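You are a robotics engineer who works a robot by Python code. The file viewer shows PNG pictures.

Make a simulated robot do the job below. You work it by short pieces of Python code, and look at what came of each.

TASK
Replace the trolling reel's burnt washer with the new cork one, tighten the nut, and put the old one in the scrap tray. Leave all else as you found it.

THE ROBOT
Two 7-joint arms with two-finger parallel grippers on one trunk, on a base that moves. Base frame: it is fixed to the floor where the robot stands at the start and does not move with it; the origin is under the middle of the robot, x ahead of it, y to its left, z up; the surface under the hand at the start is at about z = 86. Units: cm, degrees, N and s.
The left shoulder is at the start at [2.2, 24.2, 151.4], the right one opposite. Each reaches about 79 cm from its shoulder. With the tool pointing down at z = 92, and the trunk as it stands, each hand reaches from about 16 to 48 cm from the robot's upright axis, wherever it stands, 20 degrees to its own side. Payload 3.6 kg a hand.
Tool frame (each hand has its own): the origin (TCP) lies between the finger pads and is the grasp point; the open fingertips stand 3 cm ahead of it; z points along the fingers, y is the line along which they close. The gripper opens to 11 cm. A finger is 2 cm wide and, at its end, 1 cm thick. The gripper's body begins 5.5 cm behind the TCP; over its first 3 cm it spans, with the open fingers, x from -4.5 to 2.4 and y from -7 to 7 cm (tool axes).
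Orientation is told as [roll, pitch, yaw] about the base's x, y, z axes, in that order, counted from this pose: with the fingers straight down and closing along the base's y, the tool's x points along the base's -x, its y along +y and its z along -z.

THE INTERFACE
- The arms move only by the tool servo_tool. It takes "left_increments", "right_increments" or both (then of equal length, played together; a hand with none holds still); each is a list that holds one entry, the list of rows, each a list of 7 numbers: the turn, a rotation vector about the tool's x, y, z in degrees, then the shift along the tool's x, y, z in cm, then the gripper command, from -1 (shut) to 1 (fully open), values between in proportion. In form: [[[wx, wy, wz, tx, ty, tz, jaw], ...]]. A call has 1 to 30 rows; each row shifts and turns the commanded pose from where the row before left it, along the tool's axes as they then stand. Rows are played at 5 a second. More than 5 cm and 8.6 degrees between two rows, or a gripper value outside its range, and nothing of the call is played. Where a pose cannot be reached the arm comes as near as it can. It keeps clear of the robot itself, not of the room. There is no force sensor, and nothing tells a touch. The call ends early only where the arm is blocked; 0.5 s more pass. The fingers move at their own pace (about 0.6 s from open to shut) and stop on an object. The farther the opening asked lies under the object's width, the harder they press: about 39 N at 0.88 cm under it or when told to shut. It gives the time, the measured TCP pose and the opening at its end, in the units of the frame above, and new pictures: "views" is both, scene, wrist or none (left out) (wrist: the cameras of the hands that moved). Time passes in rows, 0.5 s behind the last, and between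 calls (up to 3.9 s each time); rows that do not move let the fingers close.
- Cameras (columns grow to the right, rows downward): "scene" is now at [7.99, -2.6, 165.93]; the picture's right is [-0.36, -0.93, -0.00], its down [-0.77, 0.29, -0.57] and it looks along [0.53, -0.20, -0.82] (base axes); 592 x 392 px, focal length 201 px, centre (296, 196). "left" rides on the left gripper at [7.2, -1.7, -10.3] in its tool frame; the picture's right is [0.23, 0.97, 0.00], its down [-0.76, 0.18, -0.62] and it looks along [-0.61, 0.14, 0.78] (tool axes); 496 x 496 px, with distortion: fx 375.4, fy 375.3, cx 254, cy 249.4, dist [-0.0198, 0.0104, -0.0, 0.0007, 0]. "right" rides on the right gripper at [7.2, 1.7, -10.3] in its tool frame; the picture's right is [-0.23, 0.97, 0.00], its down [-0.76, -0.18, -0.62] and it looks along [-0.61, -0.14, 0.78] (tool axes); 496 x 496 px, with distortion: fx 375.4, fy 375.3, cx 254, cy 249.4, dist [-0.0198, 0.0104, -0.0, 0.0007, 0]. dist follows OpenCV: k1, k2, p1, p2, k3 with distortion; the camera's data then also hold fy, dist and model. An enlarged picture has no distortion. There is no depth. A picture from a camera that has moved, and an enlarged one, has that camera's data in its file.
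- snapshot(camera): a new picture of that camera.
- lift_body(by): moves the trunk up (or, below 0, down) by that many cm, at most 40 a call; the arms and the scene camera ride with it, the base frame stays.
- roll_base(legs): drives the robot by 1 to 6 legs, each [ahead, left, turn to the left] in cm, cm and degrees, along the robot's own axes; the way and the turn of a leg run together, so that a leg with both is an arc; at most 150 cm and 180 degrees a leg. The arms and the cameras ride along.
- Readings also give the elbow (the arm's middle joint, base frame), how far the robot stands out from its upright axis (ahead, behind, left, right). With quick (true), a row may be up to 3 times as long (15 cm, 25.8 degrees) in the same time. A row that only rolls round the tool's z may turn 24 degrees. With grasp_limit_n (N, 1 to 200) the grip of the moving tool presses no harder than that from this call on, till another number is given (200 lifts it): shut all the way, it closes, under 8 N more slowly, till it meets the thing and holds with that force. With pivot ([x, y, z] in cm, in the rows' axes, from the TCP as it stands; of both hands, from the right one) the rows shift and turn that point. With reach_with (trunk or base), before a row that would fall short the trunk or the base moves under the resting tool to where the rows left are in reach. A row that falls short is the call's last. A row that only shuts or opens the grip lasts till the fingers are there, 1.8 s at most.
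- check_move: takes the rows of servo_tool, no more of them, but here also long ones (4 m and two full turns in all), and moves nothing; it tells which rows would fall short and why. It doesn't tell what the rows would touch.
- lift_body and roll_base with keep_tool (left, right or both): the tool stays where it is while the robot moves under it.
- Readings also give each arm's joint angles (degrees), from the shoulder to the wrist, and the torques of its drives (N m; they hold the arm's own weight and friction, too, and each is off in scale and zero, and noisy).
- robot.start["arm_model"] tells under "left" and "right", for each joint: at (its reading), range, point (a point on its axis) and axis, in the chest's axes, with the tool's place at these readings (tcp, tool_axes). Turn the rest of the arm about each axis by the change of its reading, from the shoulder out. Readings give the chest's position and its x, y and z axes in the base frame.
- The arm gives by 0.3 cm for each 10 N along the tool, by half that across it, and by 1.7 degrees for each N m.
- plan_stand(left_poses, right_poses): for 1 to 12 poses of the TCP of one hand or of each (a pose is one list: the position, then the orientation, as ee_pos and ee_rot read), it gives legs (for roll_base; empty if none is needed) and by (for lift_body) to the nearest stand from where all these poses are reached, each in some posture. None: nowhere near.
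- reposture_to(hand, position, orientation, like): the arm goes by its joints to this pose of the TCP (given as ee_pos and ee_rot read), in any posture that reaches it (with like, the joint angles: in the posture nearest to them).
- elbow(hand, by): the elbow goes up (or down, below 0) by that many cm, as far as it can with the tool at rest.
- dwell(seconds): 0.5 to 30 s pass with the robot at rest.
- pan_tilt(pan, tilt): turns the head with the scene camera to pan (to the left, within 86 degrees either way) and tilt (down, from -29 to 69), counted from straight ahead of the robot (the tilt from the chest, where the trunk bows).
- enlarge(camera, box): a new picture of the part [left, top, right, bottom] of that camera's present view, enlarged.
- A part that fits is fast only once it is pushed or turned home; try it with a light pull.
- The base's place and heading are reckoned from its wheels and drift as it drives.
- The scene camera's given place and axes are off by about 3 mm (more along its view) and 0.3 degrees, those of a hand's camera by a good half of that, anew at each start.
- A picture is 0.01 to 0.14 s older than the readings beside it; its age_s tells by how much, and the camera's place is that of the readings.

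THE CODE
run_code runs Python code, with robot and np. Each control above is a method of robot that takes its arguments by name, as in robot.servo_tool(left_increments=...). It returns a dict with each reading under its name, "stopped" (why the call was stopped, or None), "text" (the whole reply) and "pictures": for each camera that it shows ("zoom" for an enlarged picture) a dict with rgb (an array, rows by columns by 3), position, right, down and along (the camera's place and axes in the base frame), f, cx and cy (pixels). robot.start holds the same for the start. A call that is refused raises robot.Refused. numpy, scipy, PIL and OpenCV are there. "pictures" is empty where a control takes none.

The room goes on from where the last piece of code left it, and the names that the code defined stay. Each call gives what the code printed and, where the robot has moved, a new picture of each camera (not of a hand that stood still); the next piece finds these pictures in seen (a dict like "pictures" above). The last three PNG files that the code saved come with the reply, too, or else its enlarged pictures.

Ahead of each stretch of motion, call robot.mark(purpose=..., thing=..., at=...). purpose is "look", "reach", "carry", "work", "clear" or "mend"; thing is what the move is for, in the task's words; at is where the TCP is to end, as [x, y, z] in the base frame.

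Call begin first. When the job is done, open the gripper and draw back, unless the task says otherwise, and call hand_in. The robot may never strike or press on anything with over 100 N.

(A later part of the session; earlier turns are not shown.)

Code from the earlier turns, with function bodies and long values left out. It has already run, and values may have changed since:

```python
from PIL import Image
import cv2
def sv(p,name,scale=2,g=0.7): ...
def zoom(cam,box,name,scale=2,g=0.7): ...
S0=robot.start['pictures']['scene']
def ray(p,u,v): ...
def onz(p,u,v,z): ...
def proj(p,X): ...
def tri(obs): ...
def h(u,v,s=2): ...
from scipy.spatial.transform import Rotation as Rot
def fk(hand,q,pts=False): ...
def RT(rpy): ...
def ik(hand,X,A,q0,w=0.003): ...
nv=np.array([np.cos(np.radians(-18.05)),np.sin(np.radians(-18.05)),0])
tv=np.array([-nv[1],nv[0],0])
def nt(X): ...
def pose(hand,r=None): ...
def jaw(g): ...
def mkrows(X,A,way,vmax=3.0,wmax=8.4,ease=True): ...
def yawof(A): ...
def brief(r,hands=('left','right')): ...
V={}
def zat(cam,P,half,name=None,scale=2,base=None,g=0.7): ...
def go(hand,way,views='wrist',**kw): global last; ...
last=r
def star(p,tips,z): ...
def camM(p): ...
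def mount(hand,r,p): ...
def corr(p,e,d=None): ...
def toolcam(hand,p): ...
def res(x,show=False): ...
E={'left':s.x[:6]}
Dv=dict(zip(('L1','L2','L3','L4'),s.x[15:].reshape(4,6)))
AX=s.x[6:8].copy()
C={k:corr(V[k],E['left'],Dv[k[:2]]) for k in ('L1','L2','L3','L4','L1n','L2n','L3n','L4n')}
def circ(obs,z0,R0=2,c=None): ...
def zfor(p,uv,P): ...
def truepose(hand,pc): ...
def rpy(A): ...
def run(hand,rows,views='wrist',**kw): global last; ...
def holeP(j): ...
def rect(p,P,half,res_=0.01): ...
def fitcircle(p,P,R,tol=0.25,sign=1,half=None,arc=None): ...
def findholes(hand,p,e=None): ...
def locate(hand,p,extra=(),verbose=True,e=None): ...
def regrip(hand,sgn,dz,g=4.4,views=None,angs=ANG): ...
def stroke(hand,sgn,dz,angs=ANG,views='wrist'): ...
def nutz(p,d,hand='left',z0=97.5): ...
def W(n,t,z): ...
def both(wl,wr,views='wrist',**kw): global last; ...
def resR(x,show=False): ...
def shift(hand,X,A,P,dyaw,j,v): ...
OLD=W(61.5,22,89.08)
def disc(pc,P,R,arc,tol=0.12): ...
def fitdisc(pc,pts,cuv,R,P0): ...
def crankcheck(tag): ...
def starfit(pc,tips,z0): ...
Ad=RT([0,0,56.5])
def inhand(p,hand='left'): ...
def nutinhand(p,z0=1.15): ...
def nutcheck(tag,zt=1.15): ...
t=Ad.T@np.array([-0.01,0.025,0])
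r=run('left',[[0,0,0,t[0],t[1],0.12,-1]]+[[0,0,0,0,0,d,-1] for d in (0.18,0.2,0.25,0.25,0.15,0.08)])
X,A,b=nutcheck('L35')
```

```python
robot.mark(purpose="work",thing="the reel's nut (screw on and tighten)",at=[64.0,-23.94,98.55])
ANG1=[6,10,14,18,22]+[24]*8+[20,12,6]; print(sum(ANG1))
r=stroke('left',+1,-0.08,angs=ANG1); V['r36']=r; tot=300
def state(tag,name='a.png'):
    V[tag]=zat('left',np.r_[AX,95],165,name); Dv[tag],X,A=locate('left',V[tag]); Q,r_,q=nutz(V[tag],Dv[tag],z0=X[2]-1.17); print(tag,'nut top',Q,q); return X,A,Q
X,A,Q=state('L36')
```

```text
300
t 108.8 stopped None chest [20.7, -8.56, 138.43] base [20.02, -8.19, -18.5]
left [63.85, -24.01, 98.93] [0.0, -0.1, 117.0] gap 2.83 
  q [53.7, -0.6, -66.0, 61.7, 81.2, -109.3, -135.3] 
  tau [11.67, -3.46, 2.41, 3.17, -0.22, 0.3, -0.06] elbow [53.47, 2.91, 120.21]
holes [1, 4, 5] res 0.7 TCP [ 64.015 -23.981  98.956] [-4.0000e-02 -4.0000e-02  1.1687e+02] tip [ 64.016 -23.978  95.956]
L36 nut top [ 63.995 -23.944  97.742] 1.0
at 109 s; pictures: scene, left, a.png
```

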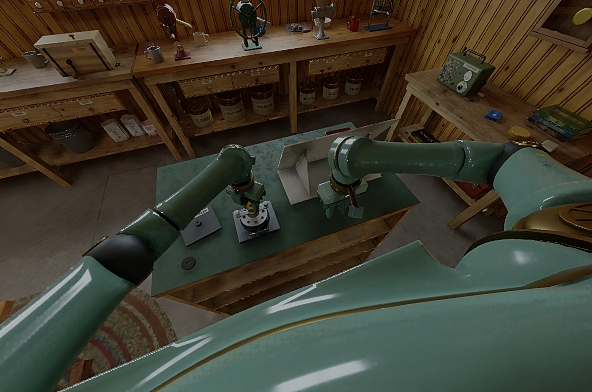

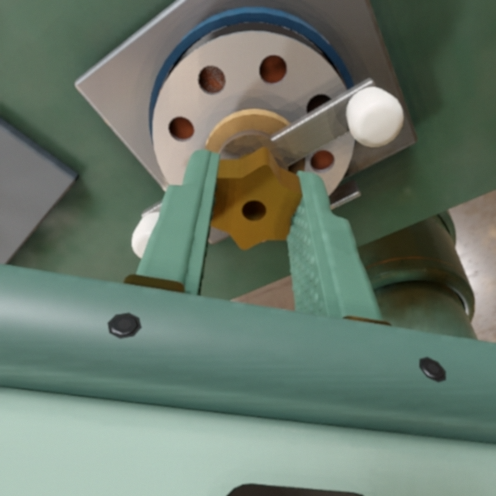

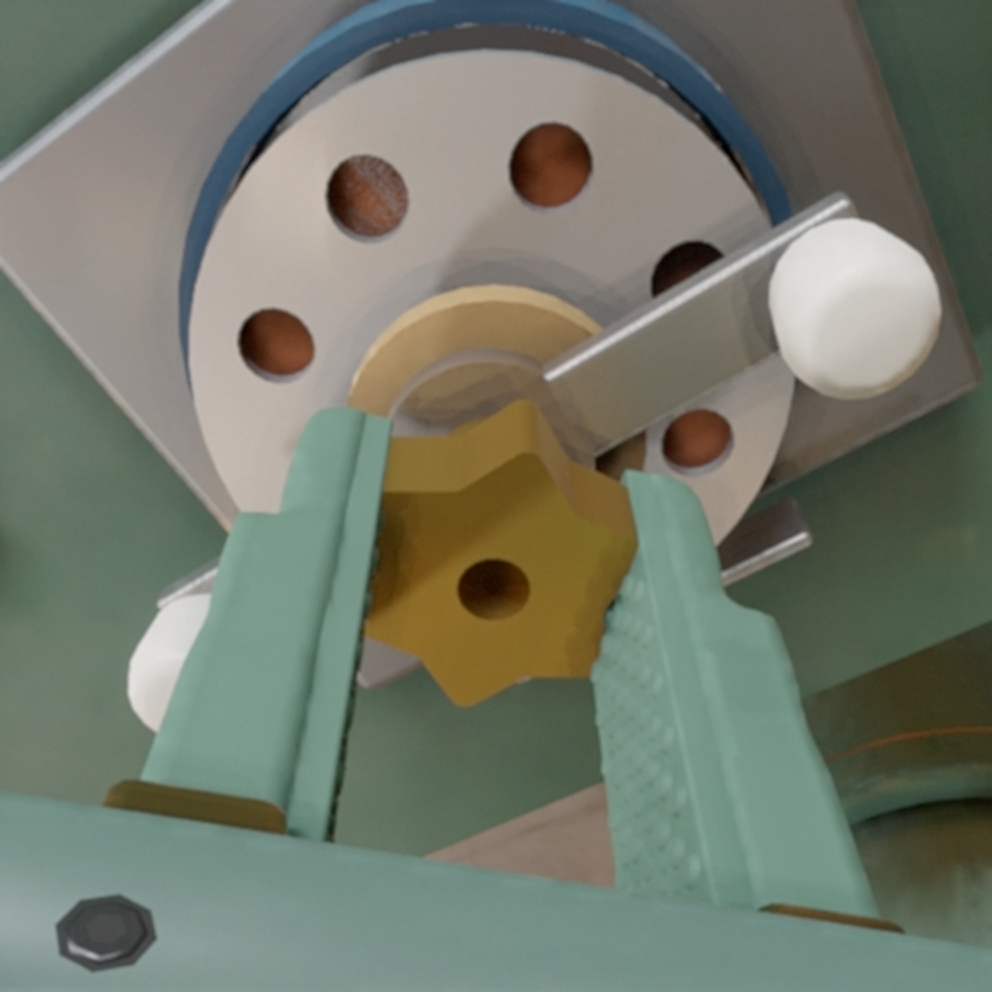

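```python
zn=Q[2]
for i in range(2):
    r=regrip('left',-1,0.1 if i==0 else 0.0)
    if r['stopped'] or abs(r['left_finger_gap']-2.83)>0.1: break
    r=stroke('left',+1,-0.11); tot+=300
    X,A,Q=state('L37_%d'%i); print(tot,'sank',round(zn-Q[2],3)); zn=Q[2]
    if r['stopped'] or abs(r['left_finger_gap']-2.83)>0.1: break
```

```text
t 113.3 stopped None chest [20.65, -8.47, 138.43] base [20.02, -8.19, -18.5]
left [63.96, -23.82, 98.93] [0.2, 0.2, 56.7] gap 2.83 
  q [39.4, -12.1, -34.6, 61.9, 55.6, -123.6, 155.1] 
  tau [11.4, -6.4, 0.79, 6.66, -0.03, 0.11, 0.1] elbow [46.78, -0.58, 115.84]
t 116.5 stopped None chest [20.64, -8.48, 138.47] base [20.02, -8.19, -18.5]
left [63.84, -23.92, 98.78] [0.1, 0.0, 116.5] gap 2.83 
  q [53.7, -0.3, -66.7, 61.9, 81.2, -108.6, -135.8] 
  tau [12.72, -3.79, 2.86, 3.81, -0.17, -0.31, -0.07] elbow [53.12, 2.81, 120.05]
holes [1, 4, 5] res 0.6 TCP [ 63.989 -23.919  98.727] [-2.0000e-02  7.0000e-02  1.1648e+02] tip [ 63.992 -23.921  95.727]
L37_0 nut top [ 64.    -23.941  97.628] 1.0
600 sank 0.114
t 121.0 stopped None chest [20.66, -8.48, 138.46] base [20.02, -8.19, -18.5]
left [63.88, -23.95, 98.59] [0.1, 0.0, 56.7] gap 2.83 
  q [39.7, -11.9, -35.5, 61.5, 55.9, -122.9, 155.2] 
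  tau [11.81, -6.74, 0.94, 6.39, -0.07, 0.16, 0.02] elbow [47.33, -0.2, 116.12]
t 124.2 stopped None chest [20.66, -8.51, 138.46] base [20.02, -8.19, -18.5]
left [63.86, -24.04, 98.7] [0.0, -0.1, 116.7] gap 2.83 
  q [53.8, -0.3, -66.9, 61.6, 81.1, -108.1, -135.7] 
  tau [13.43, -3.27, 3.16, 3.84, -0.44, -0.25, -0.06] elbow [53.41, 3.13, 119.85]
holes [1, 2, 4, 5] res 1.2 TCP [ 64.006 -23.947  98.549] [-5.0000e-02  9.0000e-02  1.1685e+02] tip [ 64.01  -23.95   95.549]
L37_1 nut top [ 64.001 -23.939  97.517] 1.0
900 sank 0.111
at 124 s; pictures: scene, left, a.png
```

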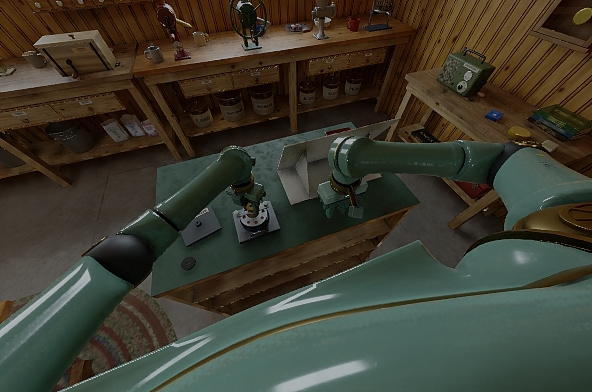

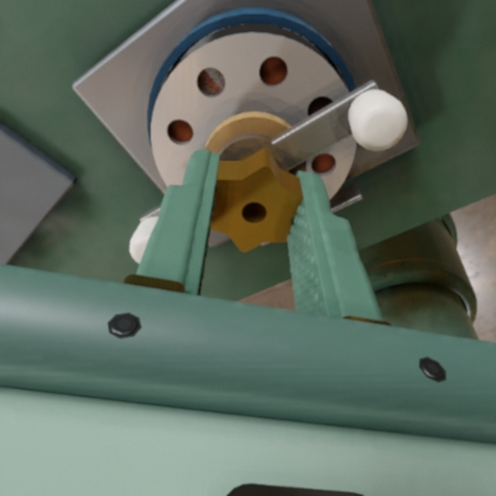

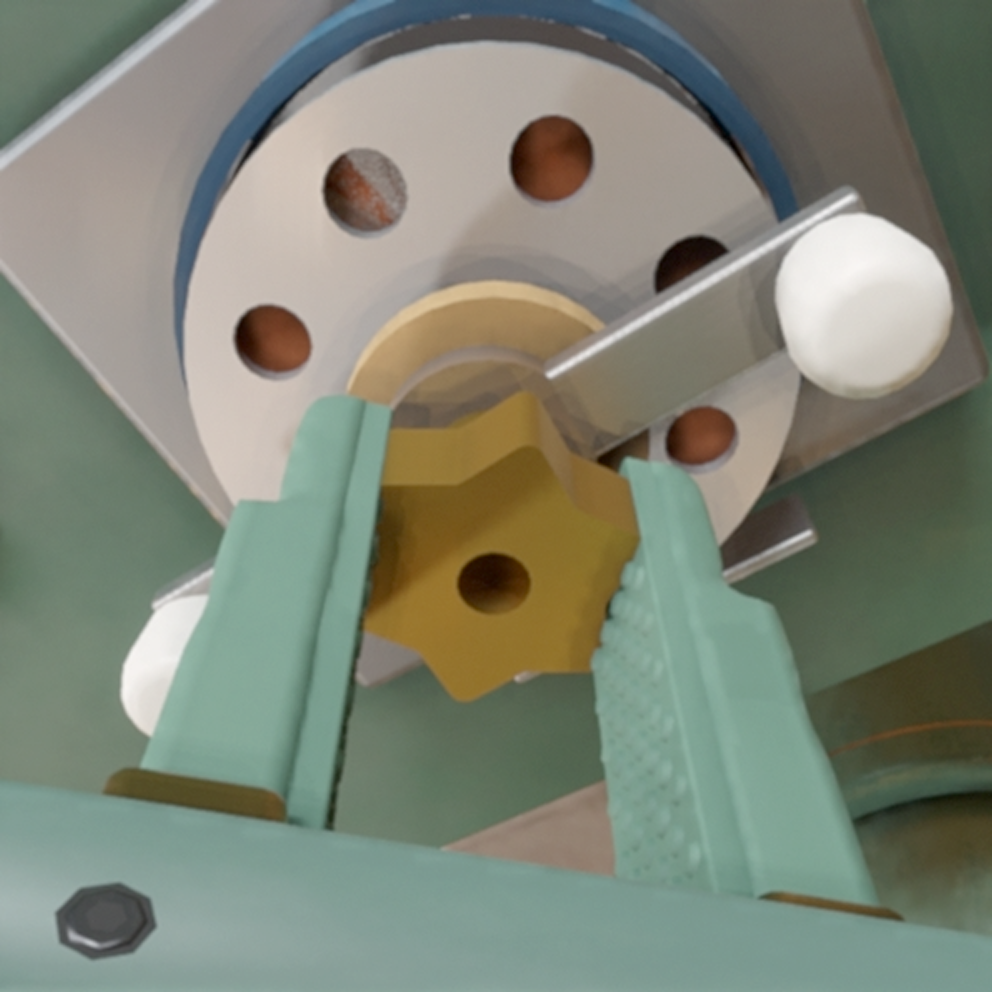

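```python
r=regrip('left',-1,0.0)
if not r['stopped'] and abs(r['left_finger_gap']-2.83)<0.1:
    r=stroke('left',+1,-0.10,angs=[12,22]+[24]*8+[20,18,14,12,10]); tot+=300
X,A,Q=state('L38'); print(tot,'sank',round(zn-Q[2],3)); zn=Q[2]
```

```text
t 128.4 stopped None chest [20.69, -8.49, 138.43] base [20.02, -8.19, -18.5]
left [63.91, -23.99, 98.69] [0.1, -0.1, 56.7] gap 2.83 
  q [40.0, -11.2, -36.7, 61.5, 56.9, -122.6, 155.7] 
  tau [12.39, -6.02, 1.46, 7.83, -0.19, 0.16, 0.02] elbow [47.43, -0.0, 116.18]
t 131.8 stopped None chest [20.61, -8.44, 138.46] base [20.02, -8.19, -18.5]
left [63.87, -23.9, 98.57] [0.2, 0.0, 116.6] gap 2.83 
  q [53.9, -0.3, -67.3, 61.3, 81.2, -107.7, -136.2] 
  tau [13.44, -3.26, 3.54, 4.56, -0.42, 0.18, -0.07] elbow [53.51, 2.96, 120.24]
holes [4, 5] res 0.5 TCP [ 63.969 -23.89   98.481] [0.0000e+00 5.0000e-02 1.1651e+02] tip [ 63.97  -23.892  95.481]
L38 nut top [ 63.996 -23.943  97.456] 1.0
1200 sank 0.061
at 132 s; pictures: scene, a.png
```

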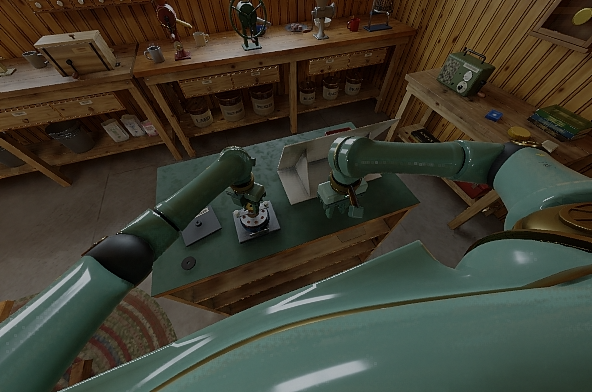

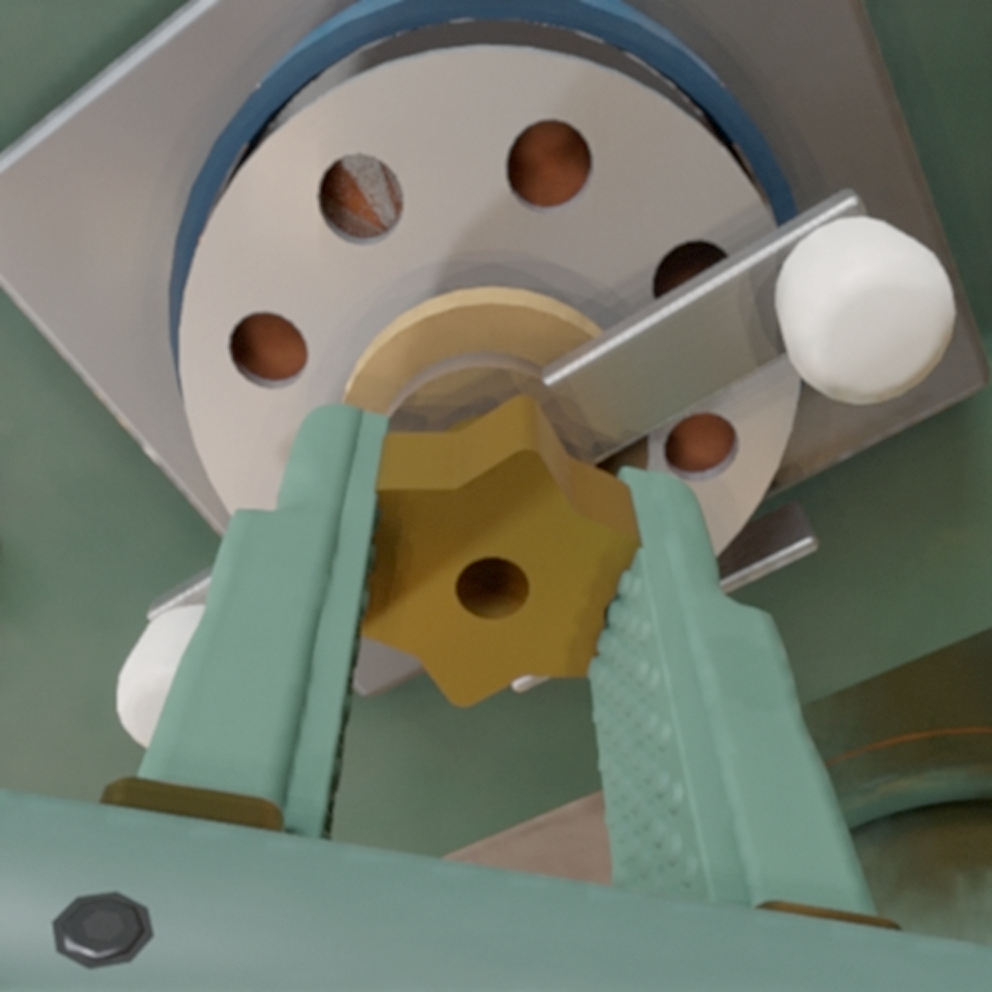

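```python
r=regrip('left',-1,0.0); cy=r['left_ee_rot'][2]; log=[]
def turn(angs):
    global tot,cy,last
    T=sum(angs); last=r=robot.servo_tool(left_increments=[[[0,0,a,0,0,0.125*a/360,-1] for a in angs]]); tot+=T; cy-=T
    lag=(r['left_ee_rot'][2]-cy+180)%360-180
    print(tot,'yaw',r['left_ee_rot'],'lag',round(lag,1),'tau7',r['left_joint torques'][6],'gap',r['left_finger_gap'],'j7',r['left_joint angles'][6],r['stopped'],r['left_ee_pos'])
    return abs(r['left_joint torques'][6])>0.2 or r['left_finger_gap']>2.88 or lag>1.0 or r['stopped']
if not r['stopped'] and abs(r['left_finger_gap']-2.83)<0.1:
    for angs in ([12,20,22,22,22,20,18,14,10],[10,10,10,10],[10,10,10],[8,8,8],[8,8,8]):
        if turn(angs): break
X,A,Q=state('L39'); V['S39']=zat('scene',[64,-24,95],22,'c.png')
```

```text
t 135.9 stopped None chest [20.68, -8.48, 138.45] base [20.02, -8.19, -18.5]
left [63.84, -23.99, 98.47] [0.2, 0.1, 56.9] gap 2.83 
  q [40.2, -11.0, -37.2, 61.2, 57.4, -121.9, 155.8] 
  tau [12.63, -6.21, 1.59, 8.09, -0.12, -0.03, 0.08] elbow [47.85, -0.22, 116.11]
1360 yaw [0.1, 0.2, -103.4] lag -0.3 tau7 -0.09 gap 2.83 j7 2.3 None [63.85, -23.94, 98.53]
1400 yaw [0.1, 0.2, -143.4] lag -0.3 tau7 -0.07 gap 2.83 j7 -37.1 None [63.83, -23.93, 98.51]
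1430 yaw [0.0, 0.0, -173.2] lag -0.1 tau7 -0.08 gap 2.83 j7 -66.5 None [63.82, -23.9, 98.5]
1454 yaw [-0.1, 0.1, 162.9] lag 0.0 tau7 -0.38 gap 2.83 j7 -90.2 None [63.87, -23.91, 98.26]
holes [3] res 0.1 TCP [ 63.97  -23.922  98.295] [-7.0000e-02  1.1000e-01  1.6274e+02] tip [ 63.977 -23.92   95.295]
L39 nut top [ 63.998 -23.927  97.294] 0.99
at 141 s; pictures: scene, left, a.png, c.png
```

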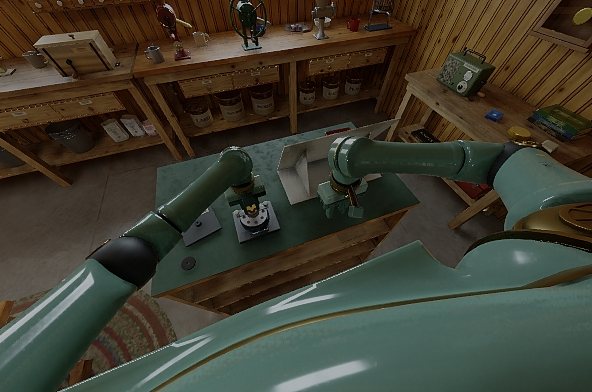

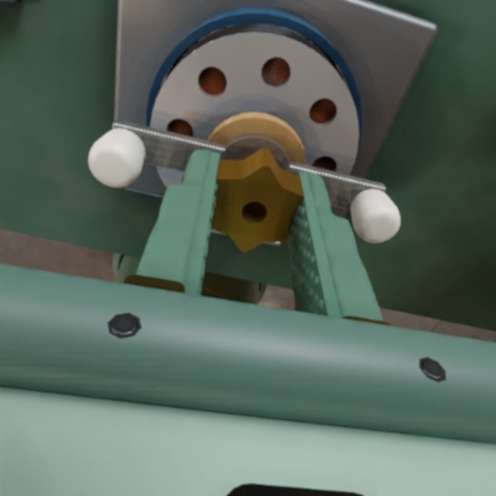

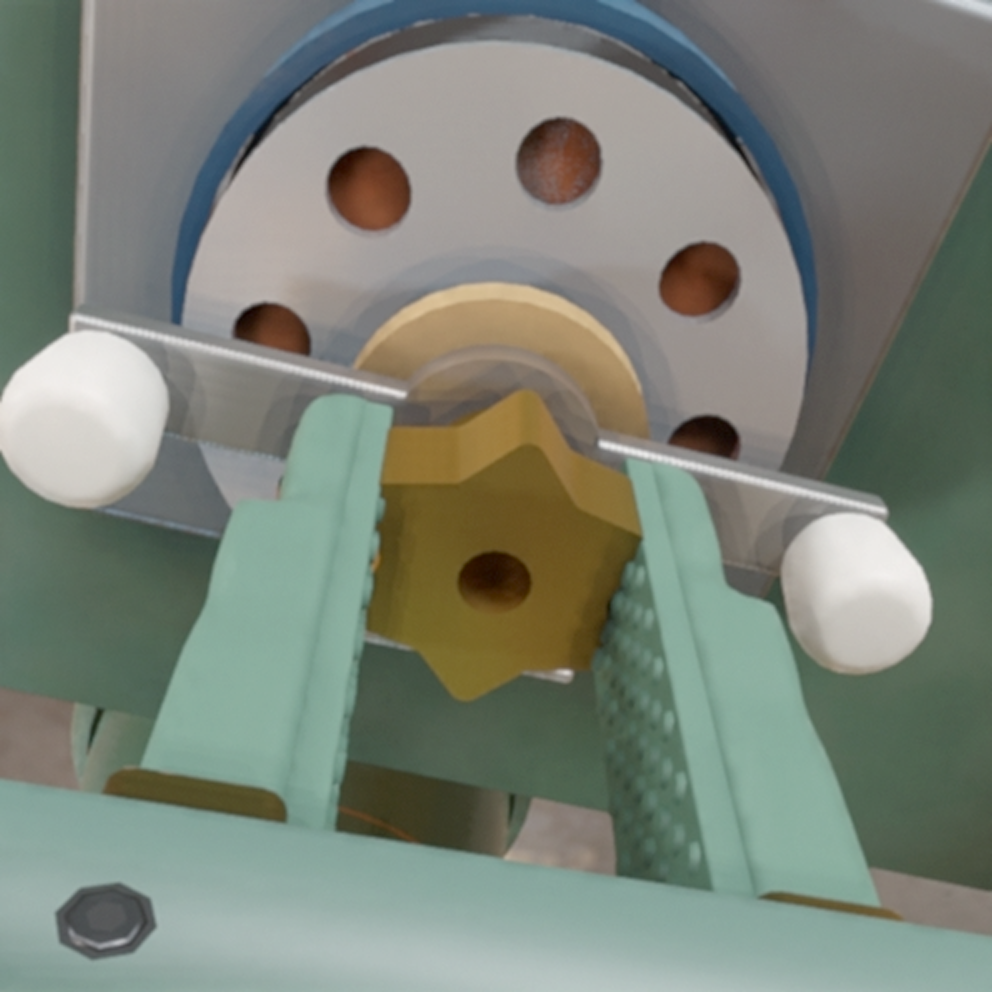

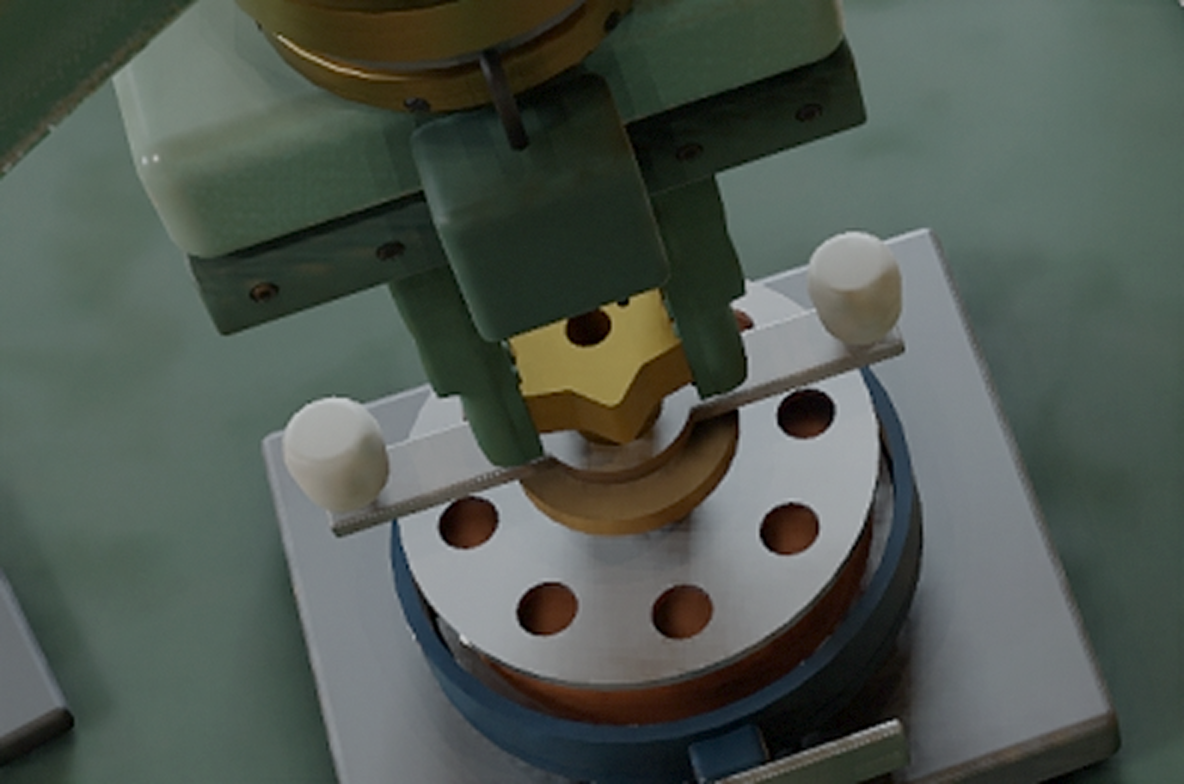

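```python
for i in range(4):
    turn([1.5,1.5])
    if abs(last['left_joint torques'][6])>0.75 or last['left_finger_gap']>2.9: break
```

```text
1457.0 yaw [-0.2, 0.0, 160.2] lag 0.3 tau7 -0.45 gap 2.83 j7 -92.9 None [63.87, -23.91, 98.26]
1460.0 yaw [-0.1, -0.1, 157.4] lag 0.5 tau7 -0.35 gap 2.83 j7 -95.7 None [63.87, -23.91, 98.26]
1463.0 yaw [0.0, -0.1, 154.7] lag 0.8 tau7 -0.42 gap 2.83 j7 -98.3 None [63.88, -23.91, 98.26]
1466.0 yaw [-0.2, -0.3, 151.6] lag 0.7 tau7 -0.52 gap 2.83 j7 -101.5 None [63.88, -23.9, 98.25]
at 144 s; pictures: scene, left
```

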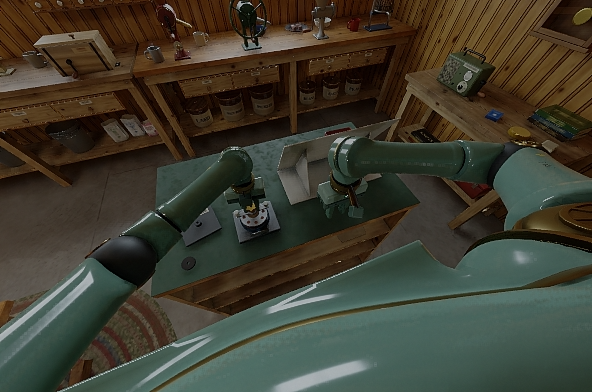

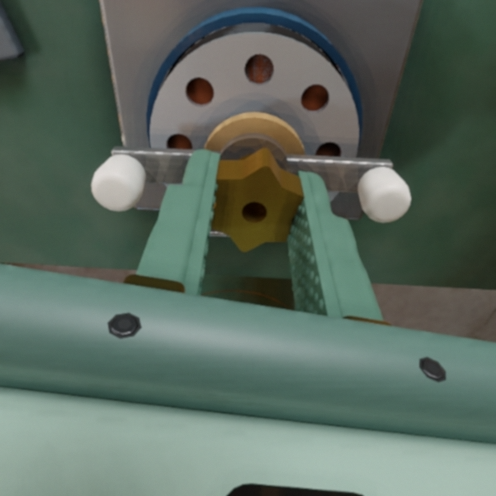

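```python
for i in range(3):
    turn([3.5,3.5])
    if abs(last['left_joint torques'][6])>1.0 or last['left_finger_gap']>2.95: break
X,A,Q=state('L40'); V['S40']=zat('scene',[64,-24,95],22,'c.png')
print(nutinhand(zat('left',X+A@[0,0,1.5],85,'b.png'),1.0))
```

```text
1473.0 yaw [-0.1, -0.2, 144.5] lag 0.6 tau7 -0.77 gap 2.83 j7 -108.5 None [63.89, -23.9, 98.25]
1480.0 yaw [-0.1, -0.3, 138.3] lag 1.4 tau7 -1.12 gap 2.84 j7 -114.8 None [63.9, -23.91, 98.25]
holes [4, 5] res 0.6 TCP [ 63.982 -23.928  98.325] [-1.0000e-01 -1.7000e-01  1.3816e+02] tip [ 63.979 -23.918  95.325]
L40 nut top [ 64.001 -23.936  97.345] 1.0
(array([0.006, 0.003, 1.   ]), np.float64(0.431), np.float64(1.0))
at 145 s; pictures: scene, left, a.png, c.png, b.png
```

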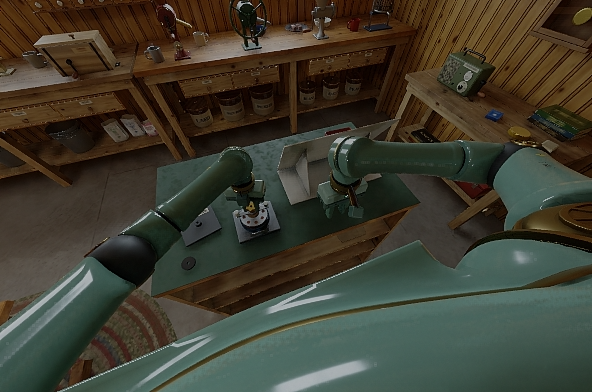

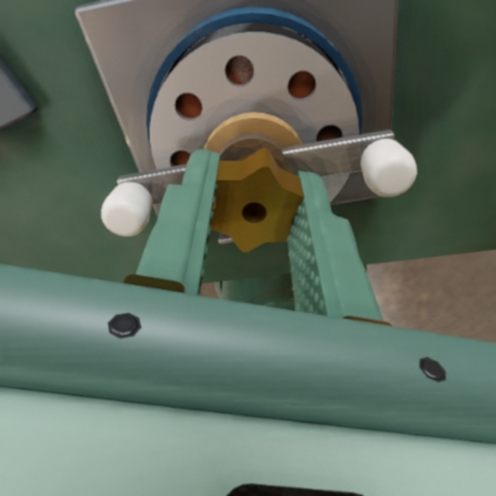

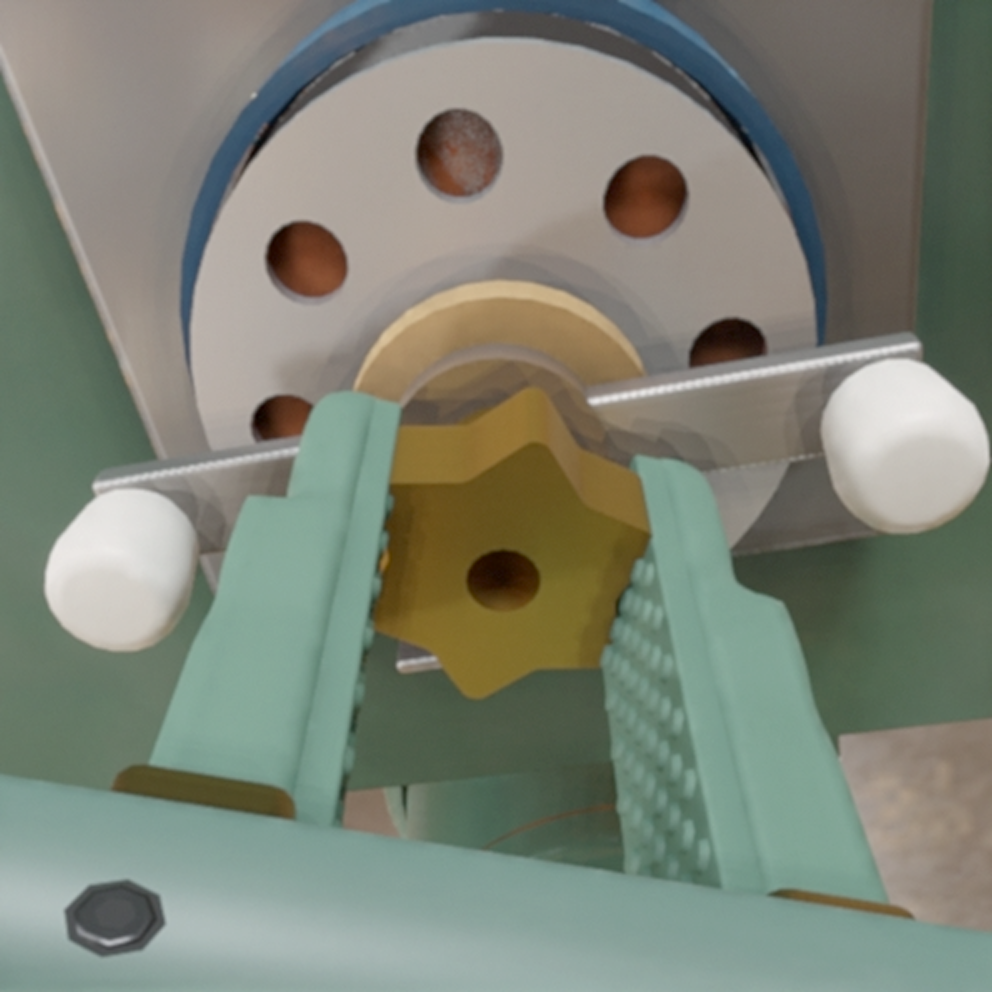

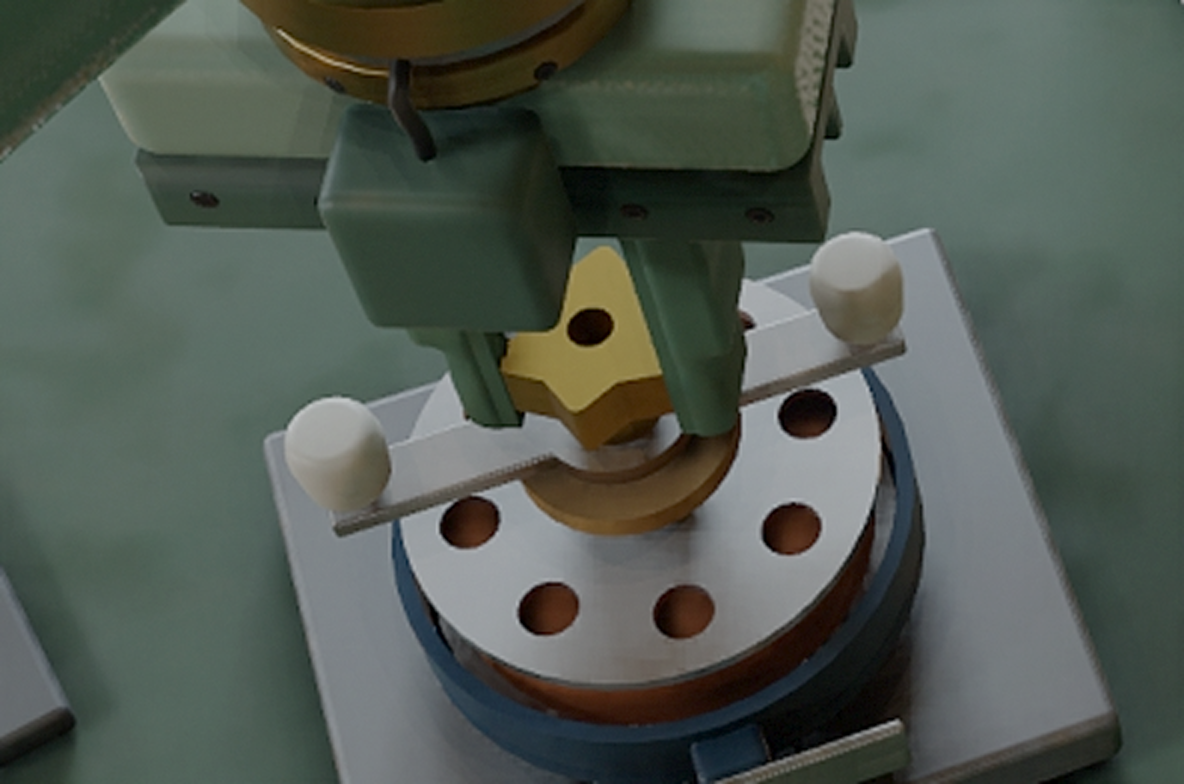

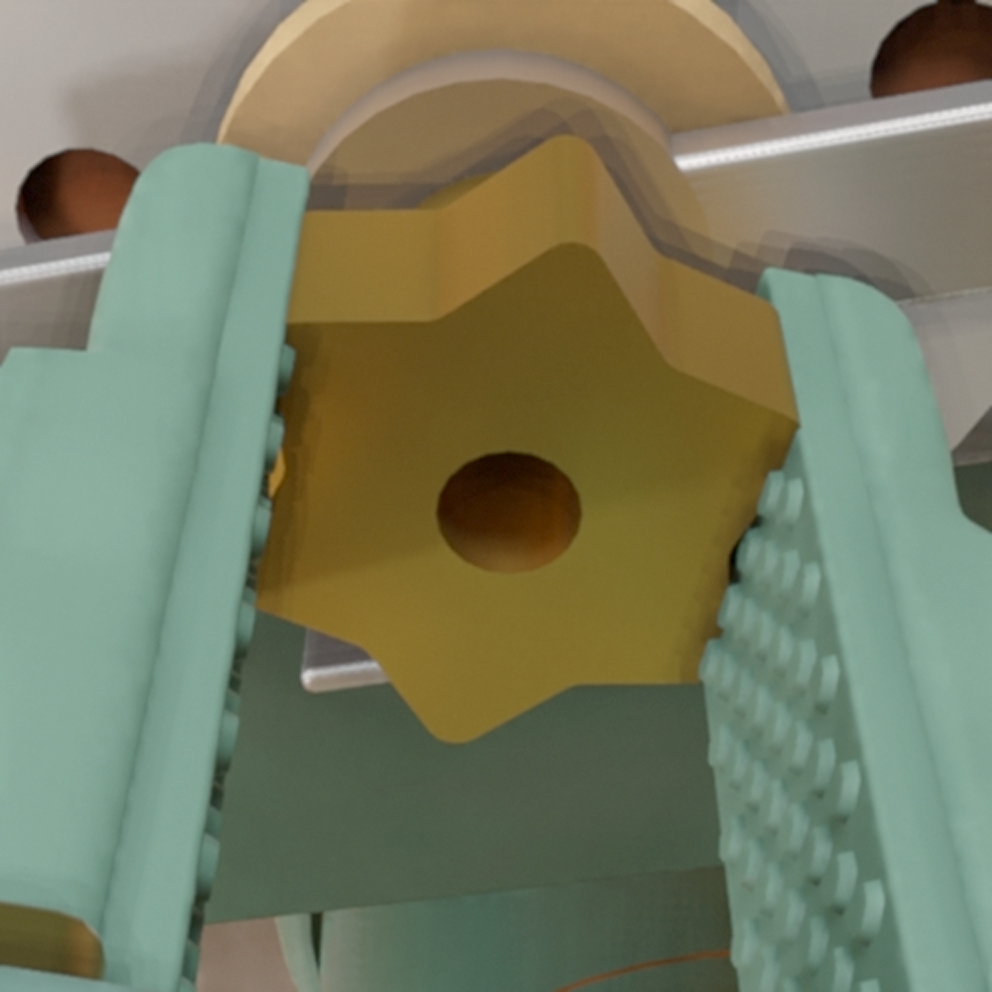

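```python
Sn=robot.snapshot(camera='scene')['pictures']['scene']
def floormap(ps,z=0,n0=-60,n1=260,t0=-200,t1=170,sc=3):
    N,T=np.meshgrid(np.arange(n1,n0,-1/sc),np.arange(t1,t0,-1/sc),indexing='ij'); out=[]
    for p in ps:
        Wd=N[...,None]*nv+T[...,None]*tv+np.array([0,0,z])-p['position']; d=Wd@p['along']; d[d<1]=np.nan
        u=p['cx']+p['f']*(Wd@p['right'])/d; v=p['cy']+p['f']*(Wd@p['down'])/d
        im=cv2.remap((255*(p['rgb']/255.)**0.6).astype(np.uint8),np.nan_to_num(u,nan=-9).astype(np.float32),np.nan_to_num(v,nan=-9).astype(np.float32),cv2.INTER_CUBIC)
        for n in range(-50,n1,50): y=int((n1-n)*sc); cv2.line(im,(0,y),(im.shape[1],y),(255,255,0),1); cv2.putText(im,'n%d'%n,(2,y-3),0,0.5,(255,255,0),1)
        for t in range(-150,t1,50): x=int((t1-t)*sc); cv2.line(im,(x,0),(x,im.shape[0]),(255,255,0),1); cv2.putText(im,'t%d'%t,(x+2,14),0,0.5,(255,255,0),1)
        cv2.rectangle(im,(int((t1-33.5)*sc),int((n1-109)*sc)),(int((t1+67)*sc),int((n1-54.5)*sc)),(255,0,0),2)
        out.append(im)
    return out
a,b=floormap([Sn,S0]); Image.fromarray(a).save('a.png'); Image.fromarray(b).save('b.png')
zs=zoom('scene',[380,40,592,250],'c.png')
```

```text
at 145 s; pictures: a.png, b.png, c.png
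```

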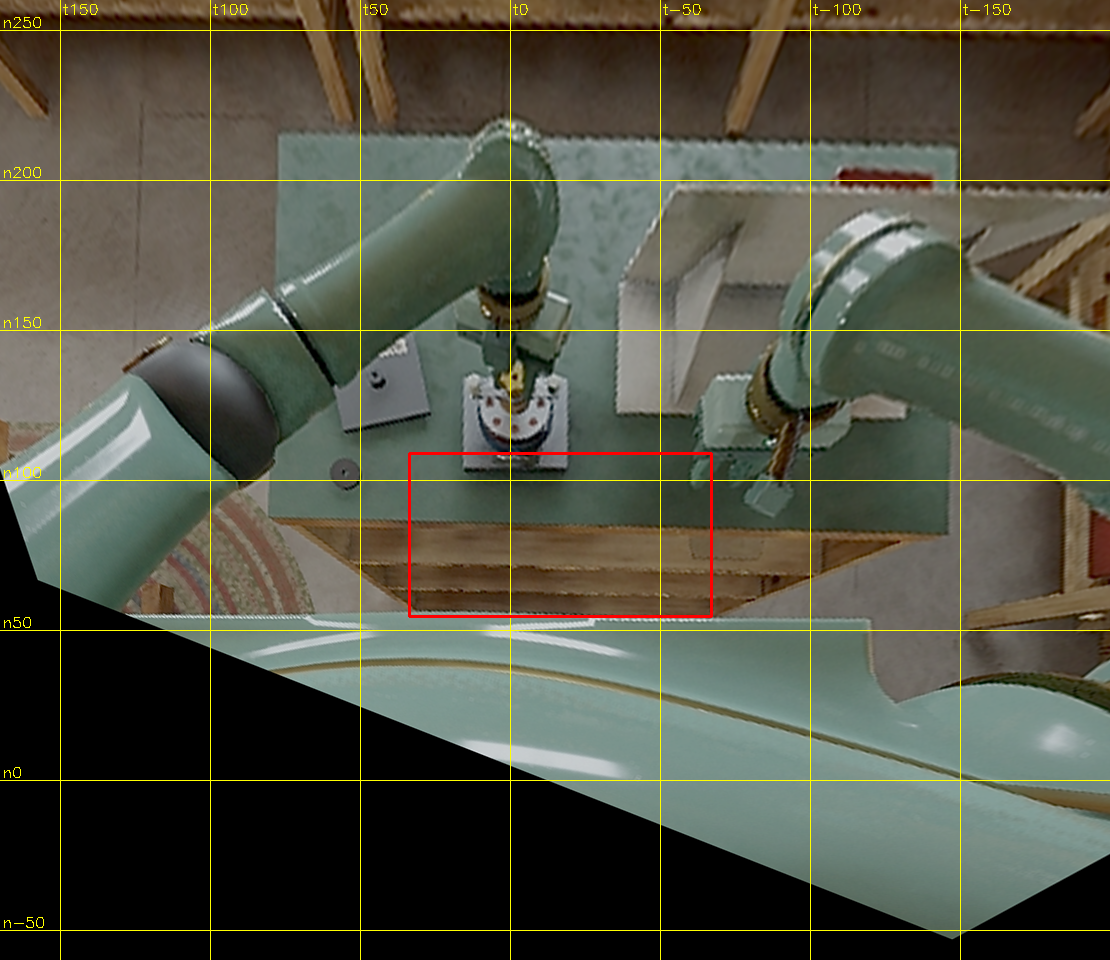

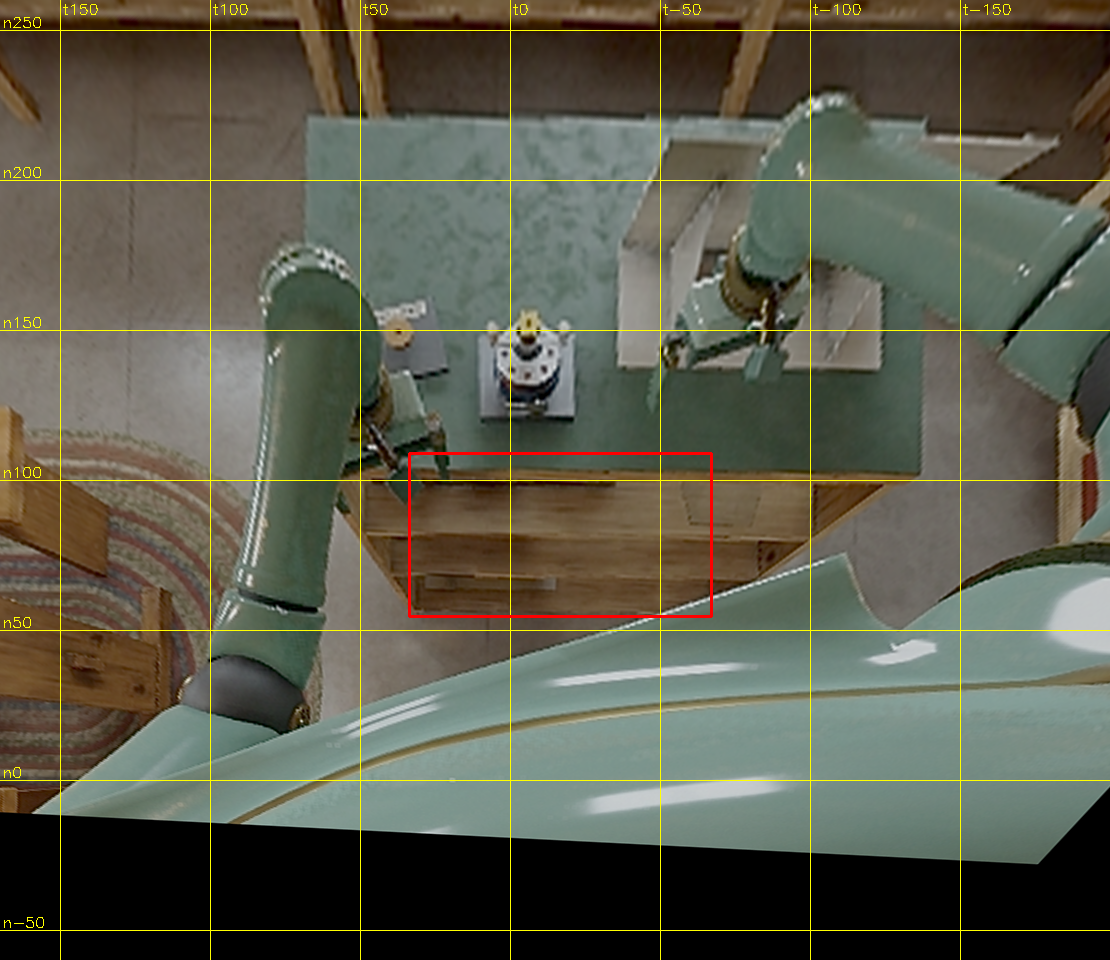

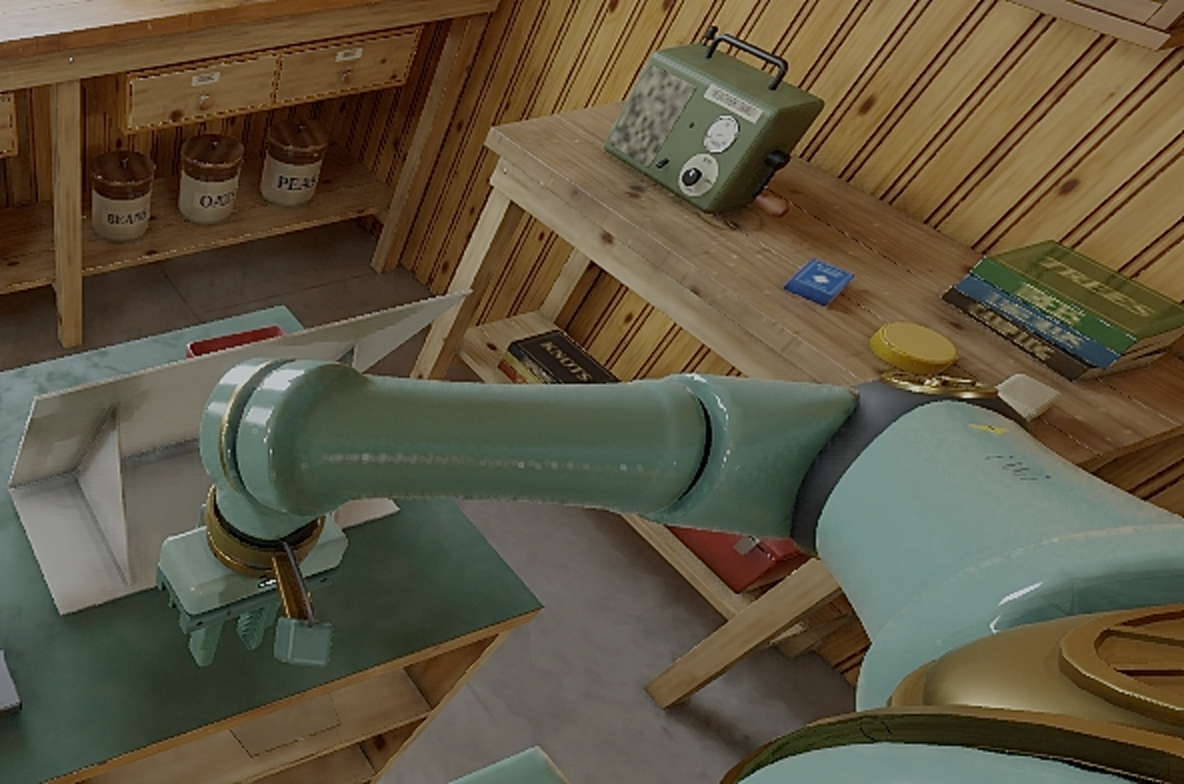

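```python
def rolls(X,A,way):
    rows=[]
    for P,dyaw,j,n in way:
        for i in range(n):
            t=A.T@(np.array(P)-X)/n; rows.append([0,0,-dyaw/n,*map(float,t),j]); A=Rot.from_euler('z',dyaw/n,degrees=True).as_matrix()@A
        X=np.array(P)
    return rows
robot.mark(purpose="clear",thing="the reel's nut",at=[64,-23.94,102.5])
r=run('left',[[0,0,0,0,0,0,jaw(4.6)]]+[[0,0,0,0,0,-d,jaw(4.6)] for d in (0.8,1.6,1.8)]); V['r41']=r
X,A,Q=None,None,None
V['L41']=zat('left',np.r_[AX,95],140,'a.png'); Dv['L41'],X,A=locate('left',V['L41']); print(nutz(V['L41'],Dv['L41'],z0=97.36))
robot.mark(purpose="reach",thing="the burnt washer",at=list(OLD.round(1)))
y0=r['left_ee_rot'][2]; dy=(-18.4-y0)%360; print(dy)
A=RT([0,0,y0]); X=np.array(r['left_ee_pos'])
rows=rolls(X,A,[(W(66,5,102),dy*0.36,jaw(5.8),4),(W(62.3,18,97.5),dy*0.44,jaw(5.8),5),(np.r_[OLD[:2],93.0],dy*0.2,jaw(5.8),4)])
print(robot.check_move(left_increments=[rows])['text'])
r=run('left',rows); V['r42']=r
V['L42']=zat('left',OLD-[0,0,2.5],90,'b.png'); V['S42']=zat('scene',[64,-24,94],22,'c.png')
```

```text
t 146.9 stopped None chest [20.69, -8.5, 138.47] base [20.02, -8.19, -18.5]
left [64.07, -23.88, 102.52] [-0.1, -0.2, 136.6] gap 4.57 
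  q [56.0, 0.8, -65.1, 67.2, 87.1, -116.6, -109.4] 
  tau [13.32, -4.31, 3.46, 4.4, -0.04, -0.18, -0.08] elbow [54.22, 3.26, 121.24]
holes [1, 2, 4, 5] res 2.0 TCP [ 64.044 -23.915 102.523] [-8.0000e-02 -1.1000e-01  1.3662e+02] tip [ 64.042 -23.909  99.523]
(array([ 63.998, -23.94 ,  97.346]), np.float64(0.425), np.float64(1.0))
205.0
every row is in reach
Traceback (most recent call last):
  File "code63", line 17, in <module>
    r=run('left',rows); V['r42']=r
  File "code19", line 9, in run
    last=robot.servo_tool(**{hand+'_increments':[rows]},**({'views':views} if views else {}),**kw); brief(last,(hand,)); return last
Refused: row 1 steps farther than a row can; nothing moved
at 147 s; pictures: scene, left, a.png
```

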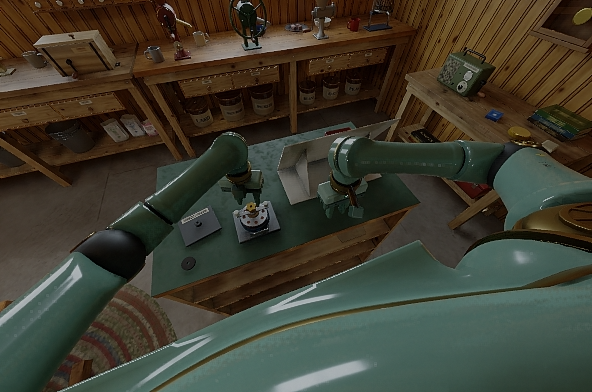

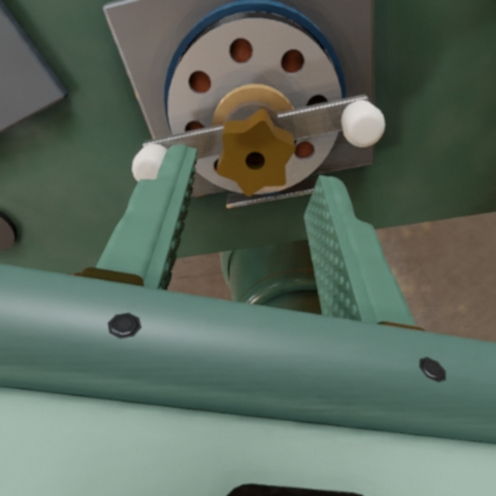

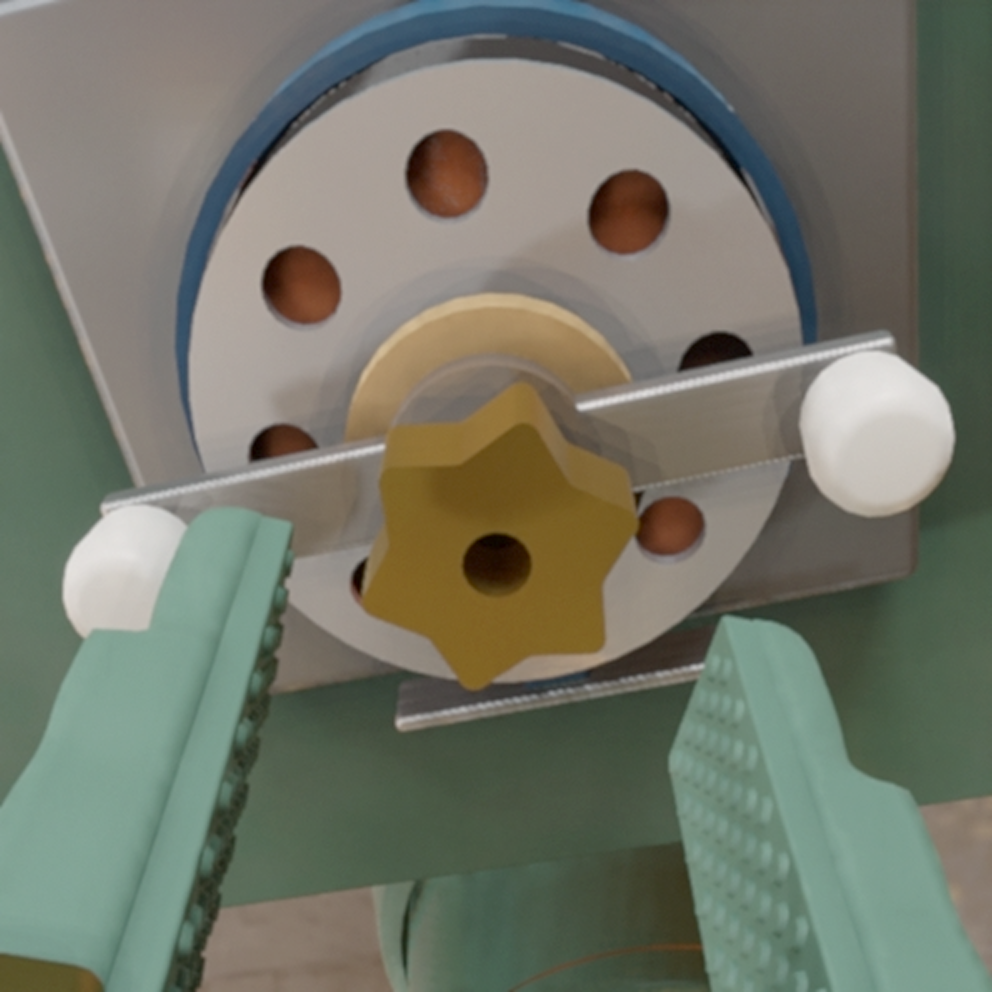

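```python
C['L41']=corr(V['L41'],E['left'],Dv['L41'])
print(star(C['L41'],[(524,424),(638,524),(600,651),(471,690),(362,602),(386,470)],97.35))
r=go('left',[(W(66,5,102),68,jaw(5.8)),(W(62.3,18,97.5),92,jaw(5.8)),(np.r_[OLD[:2],93.0],45,jaw(5.8))],wmax=8.5); V['r42']=r
V['L42']=zat('left',OLD-[0,0,2.5],90,'b.png'); V['S42']=zat('scene',[64,-24,94],22,'c.png')
C['L42']=corr(V['L42'],E['left']); X,A=truepose('left',C['L42']); print(X.round(2),rpy(A))
P,q=disc(C['L42'],np.r_[OLD[:2],86.6],2.172,[a-18.4 for a in range(-110,111,4)],0.3); print(P.round(3),q,'tool',(A.T@(P-X)).round(3))
```

```text
(array([ 64.  , -23.95,  97.35]), array([1.78, 1.79, 1.79, 1.81, 1.77, 1.78]), np.float64(18.0))
t 152.5 stopped None chest [20.75, -8.54, 138.44] base [20.02, -8.19, -18.5]
left [65.17, 1.71, 93.1] [-0.2, 0.2, -18.4] gap 5.77 
  q [32.9, 39.1, -55.9, 93.8, 78.8, -100.7, 74.9] 
  tau [9.16, 3.03, 3.58, 4.78, -0.05, -0.09, -0.07] elbow [49.82, 26.06, 117.3]
[65.22  1.73 93.19] [ -0.29   0.33 -18.29]
[65.595  1.793 86.769] 1.0 tool [-0.372  0.213  6.419]
at 152 s; pictures: scene, left, b.png, c.png
```

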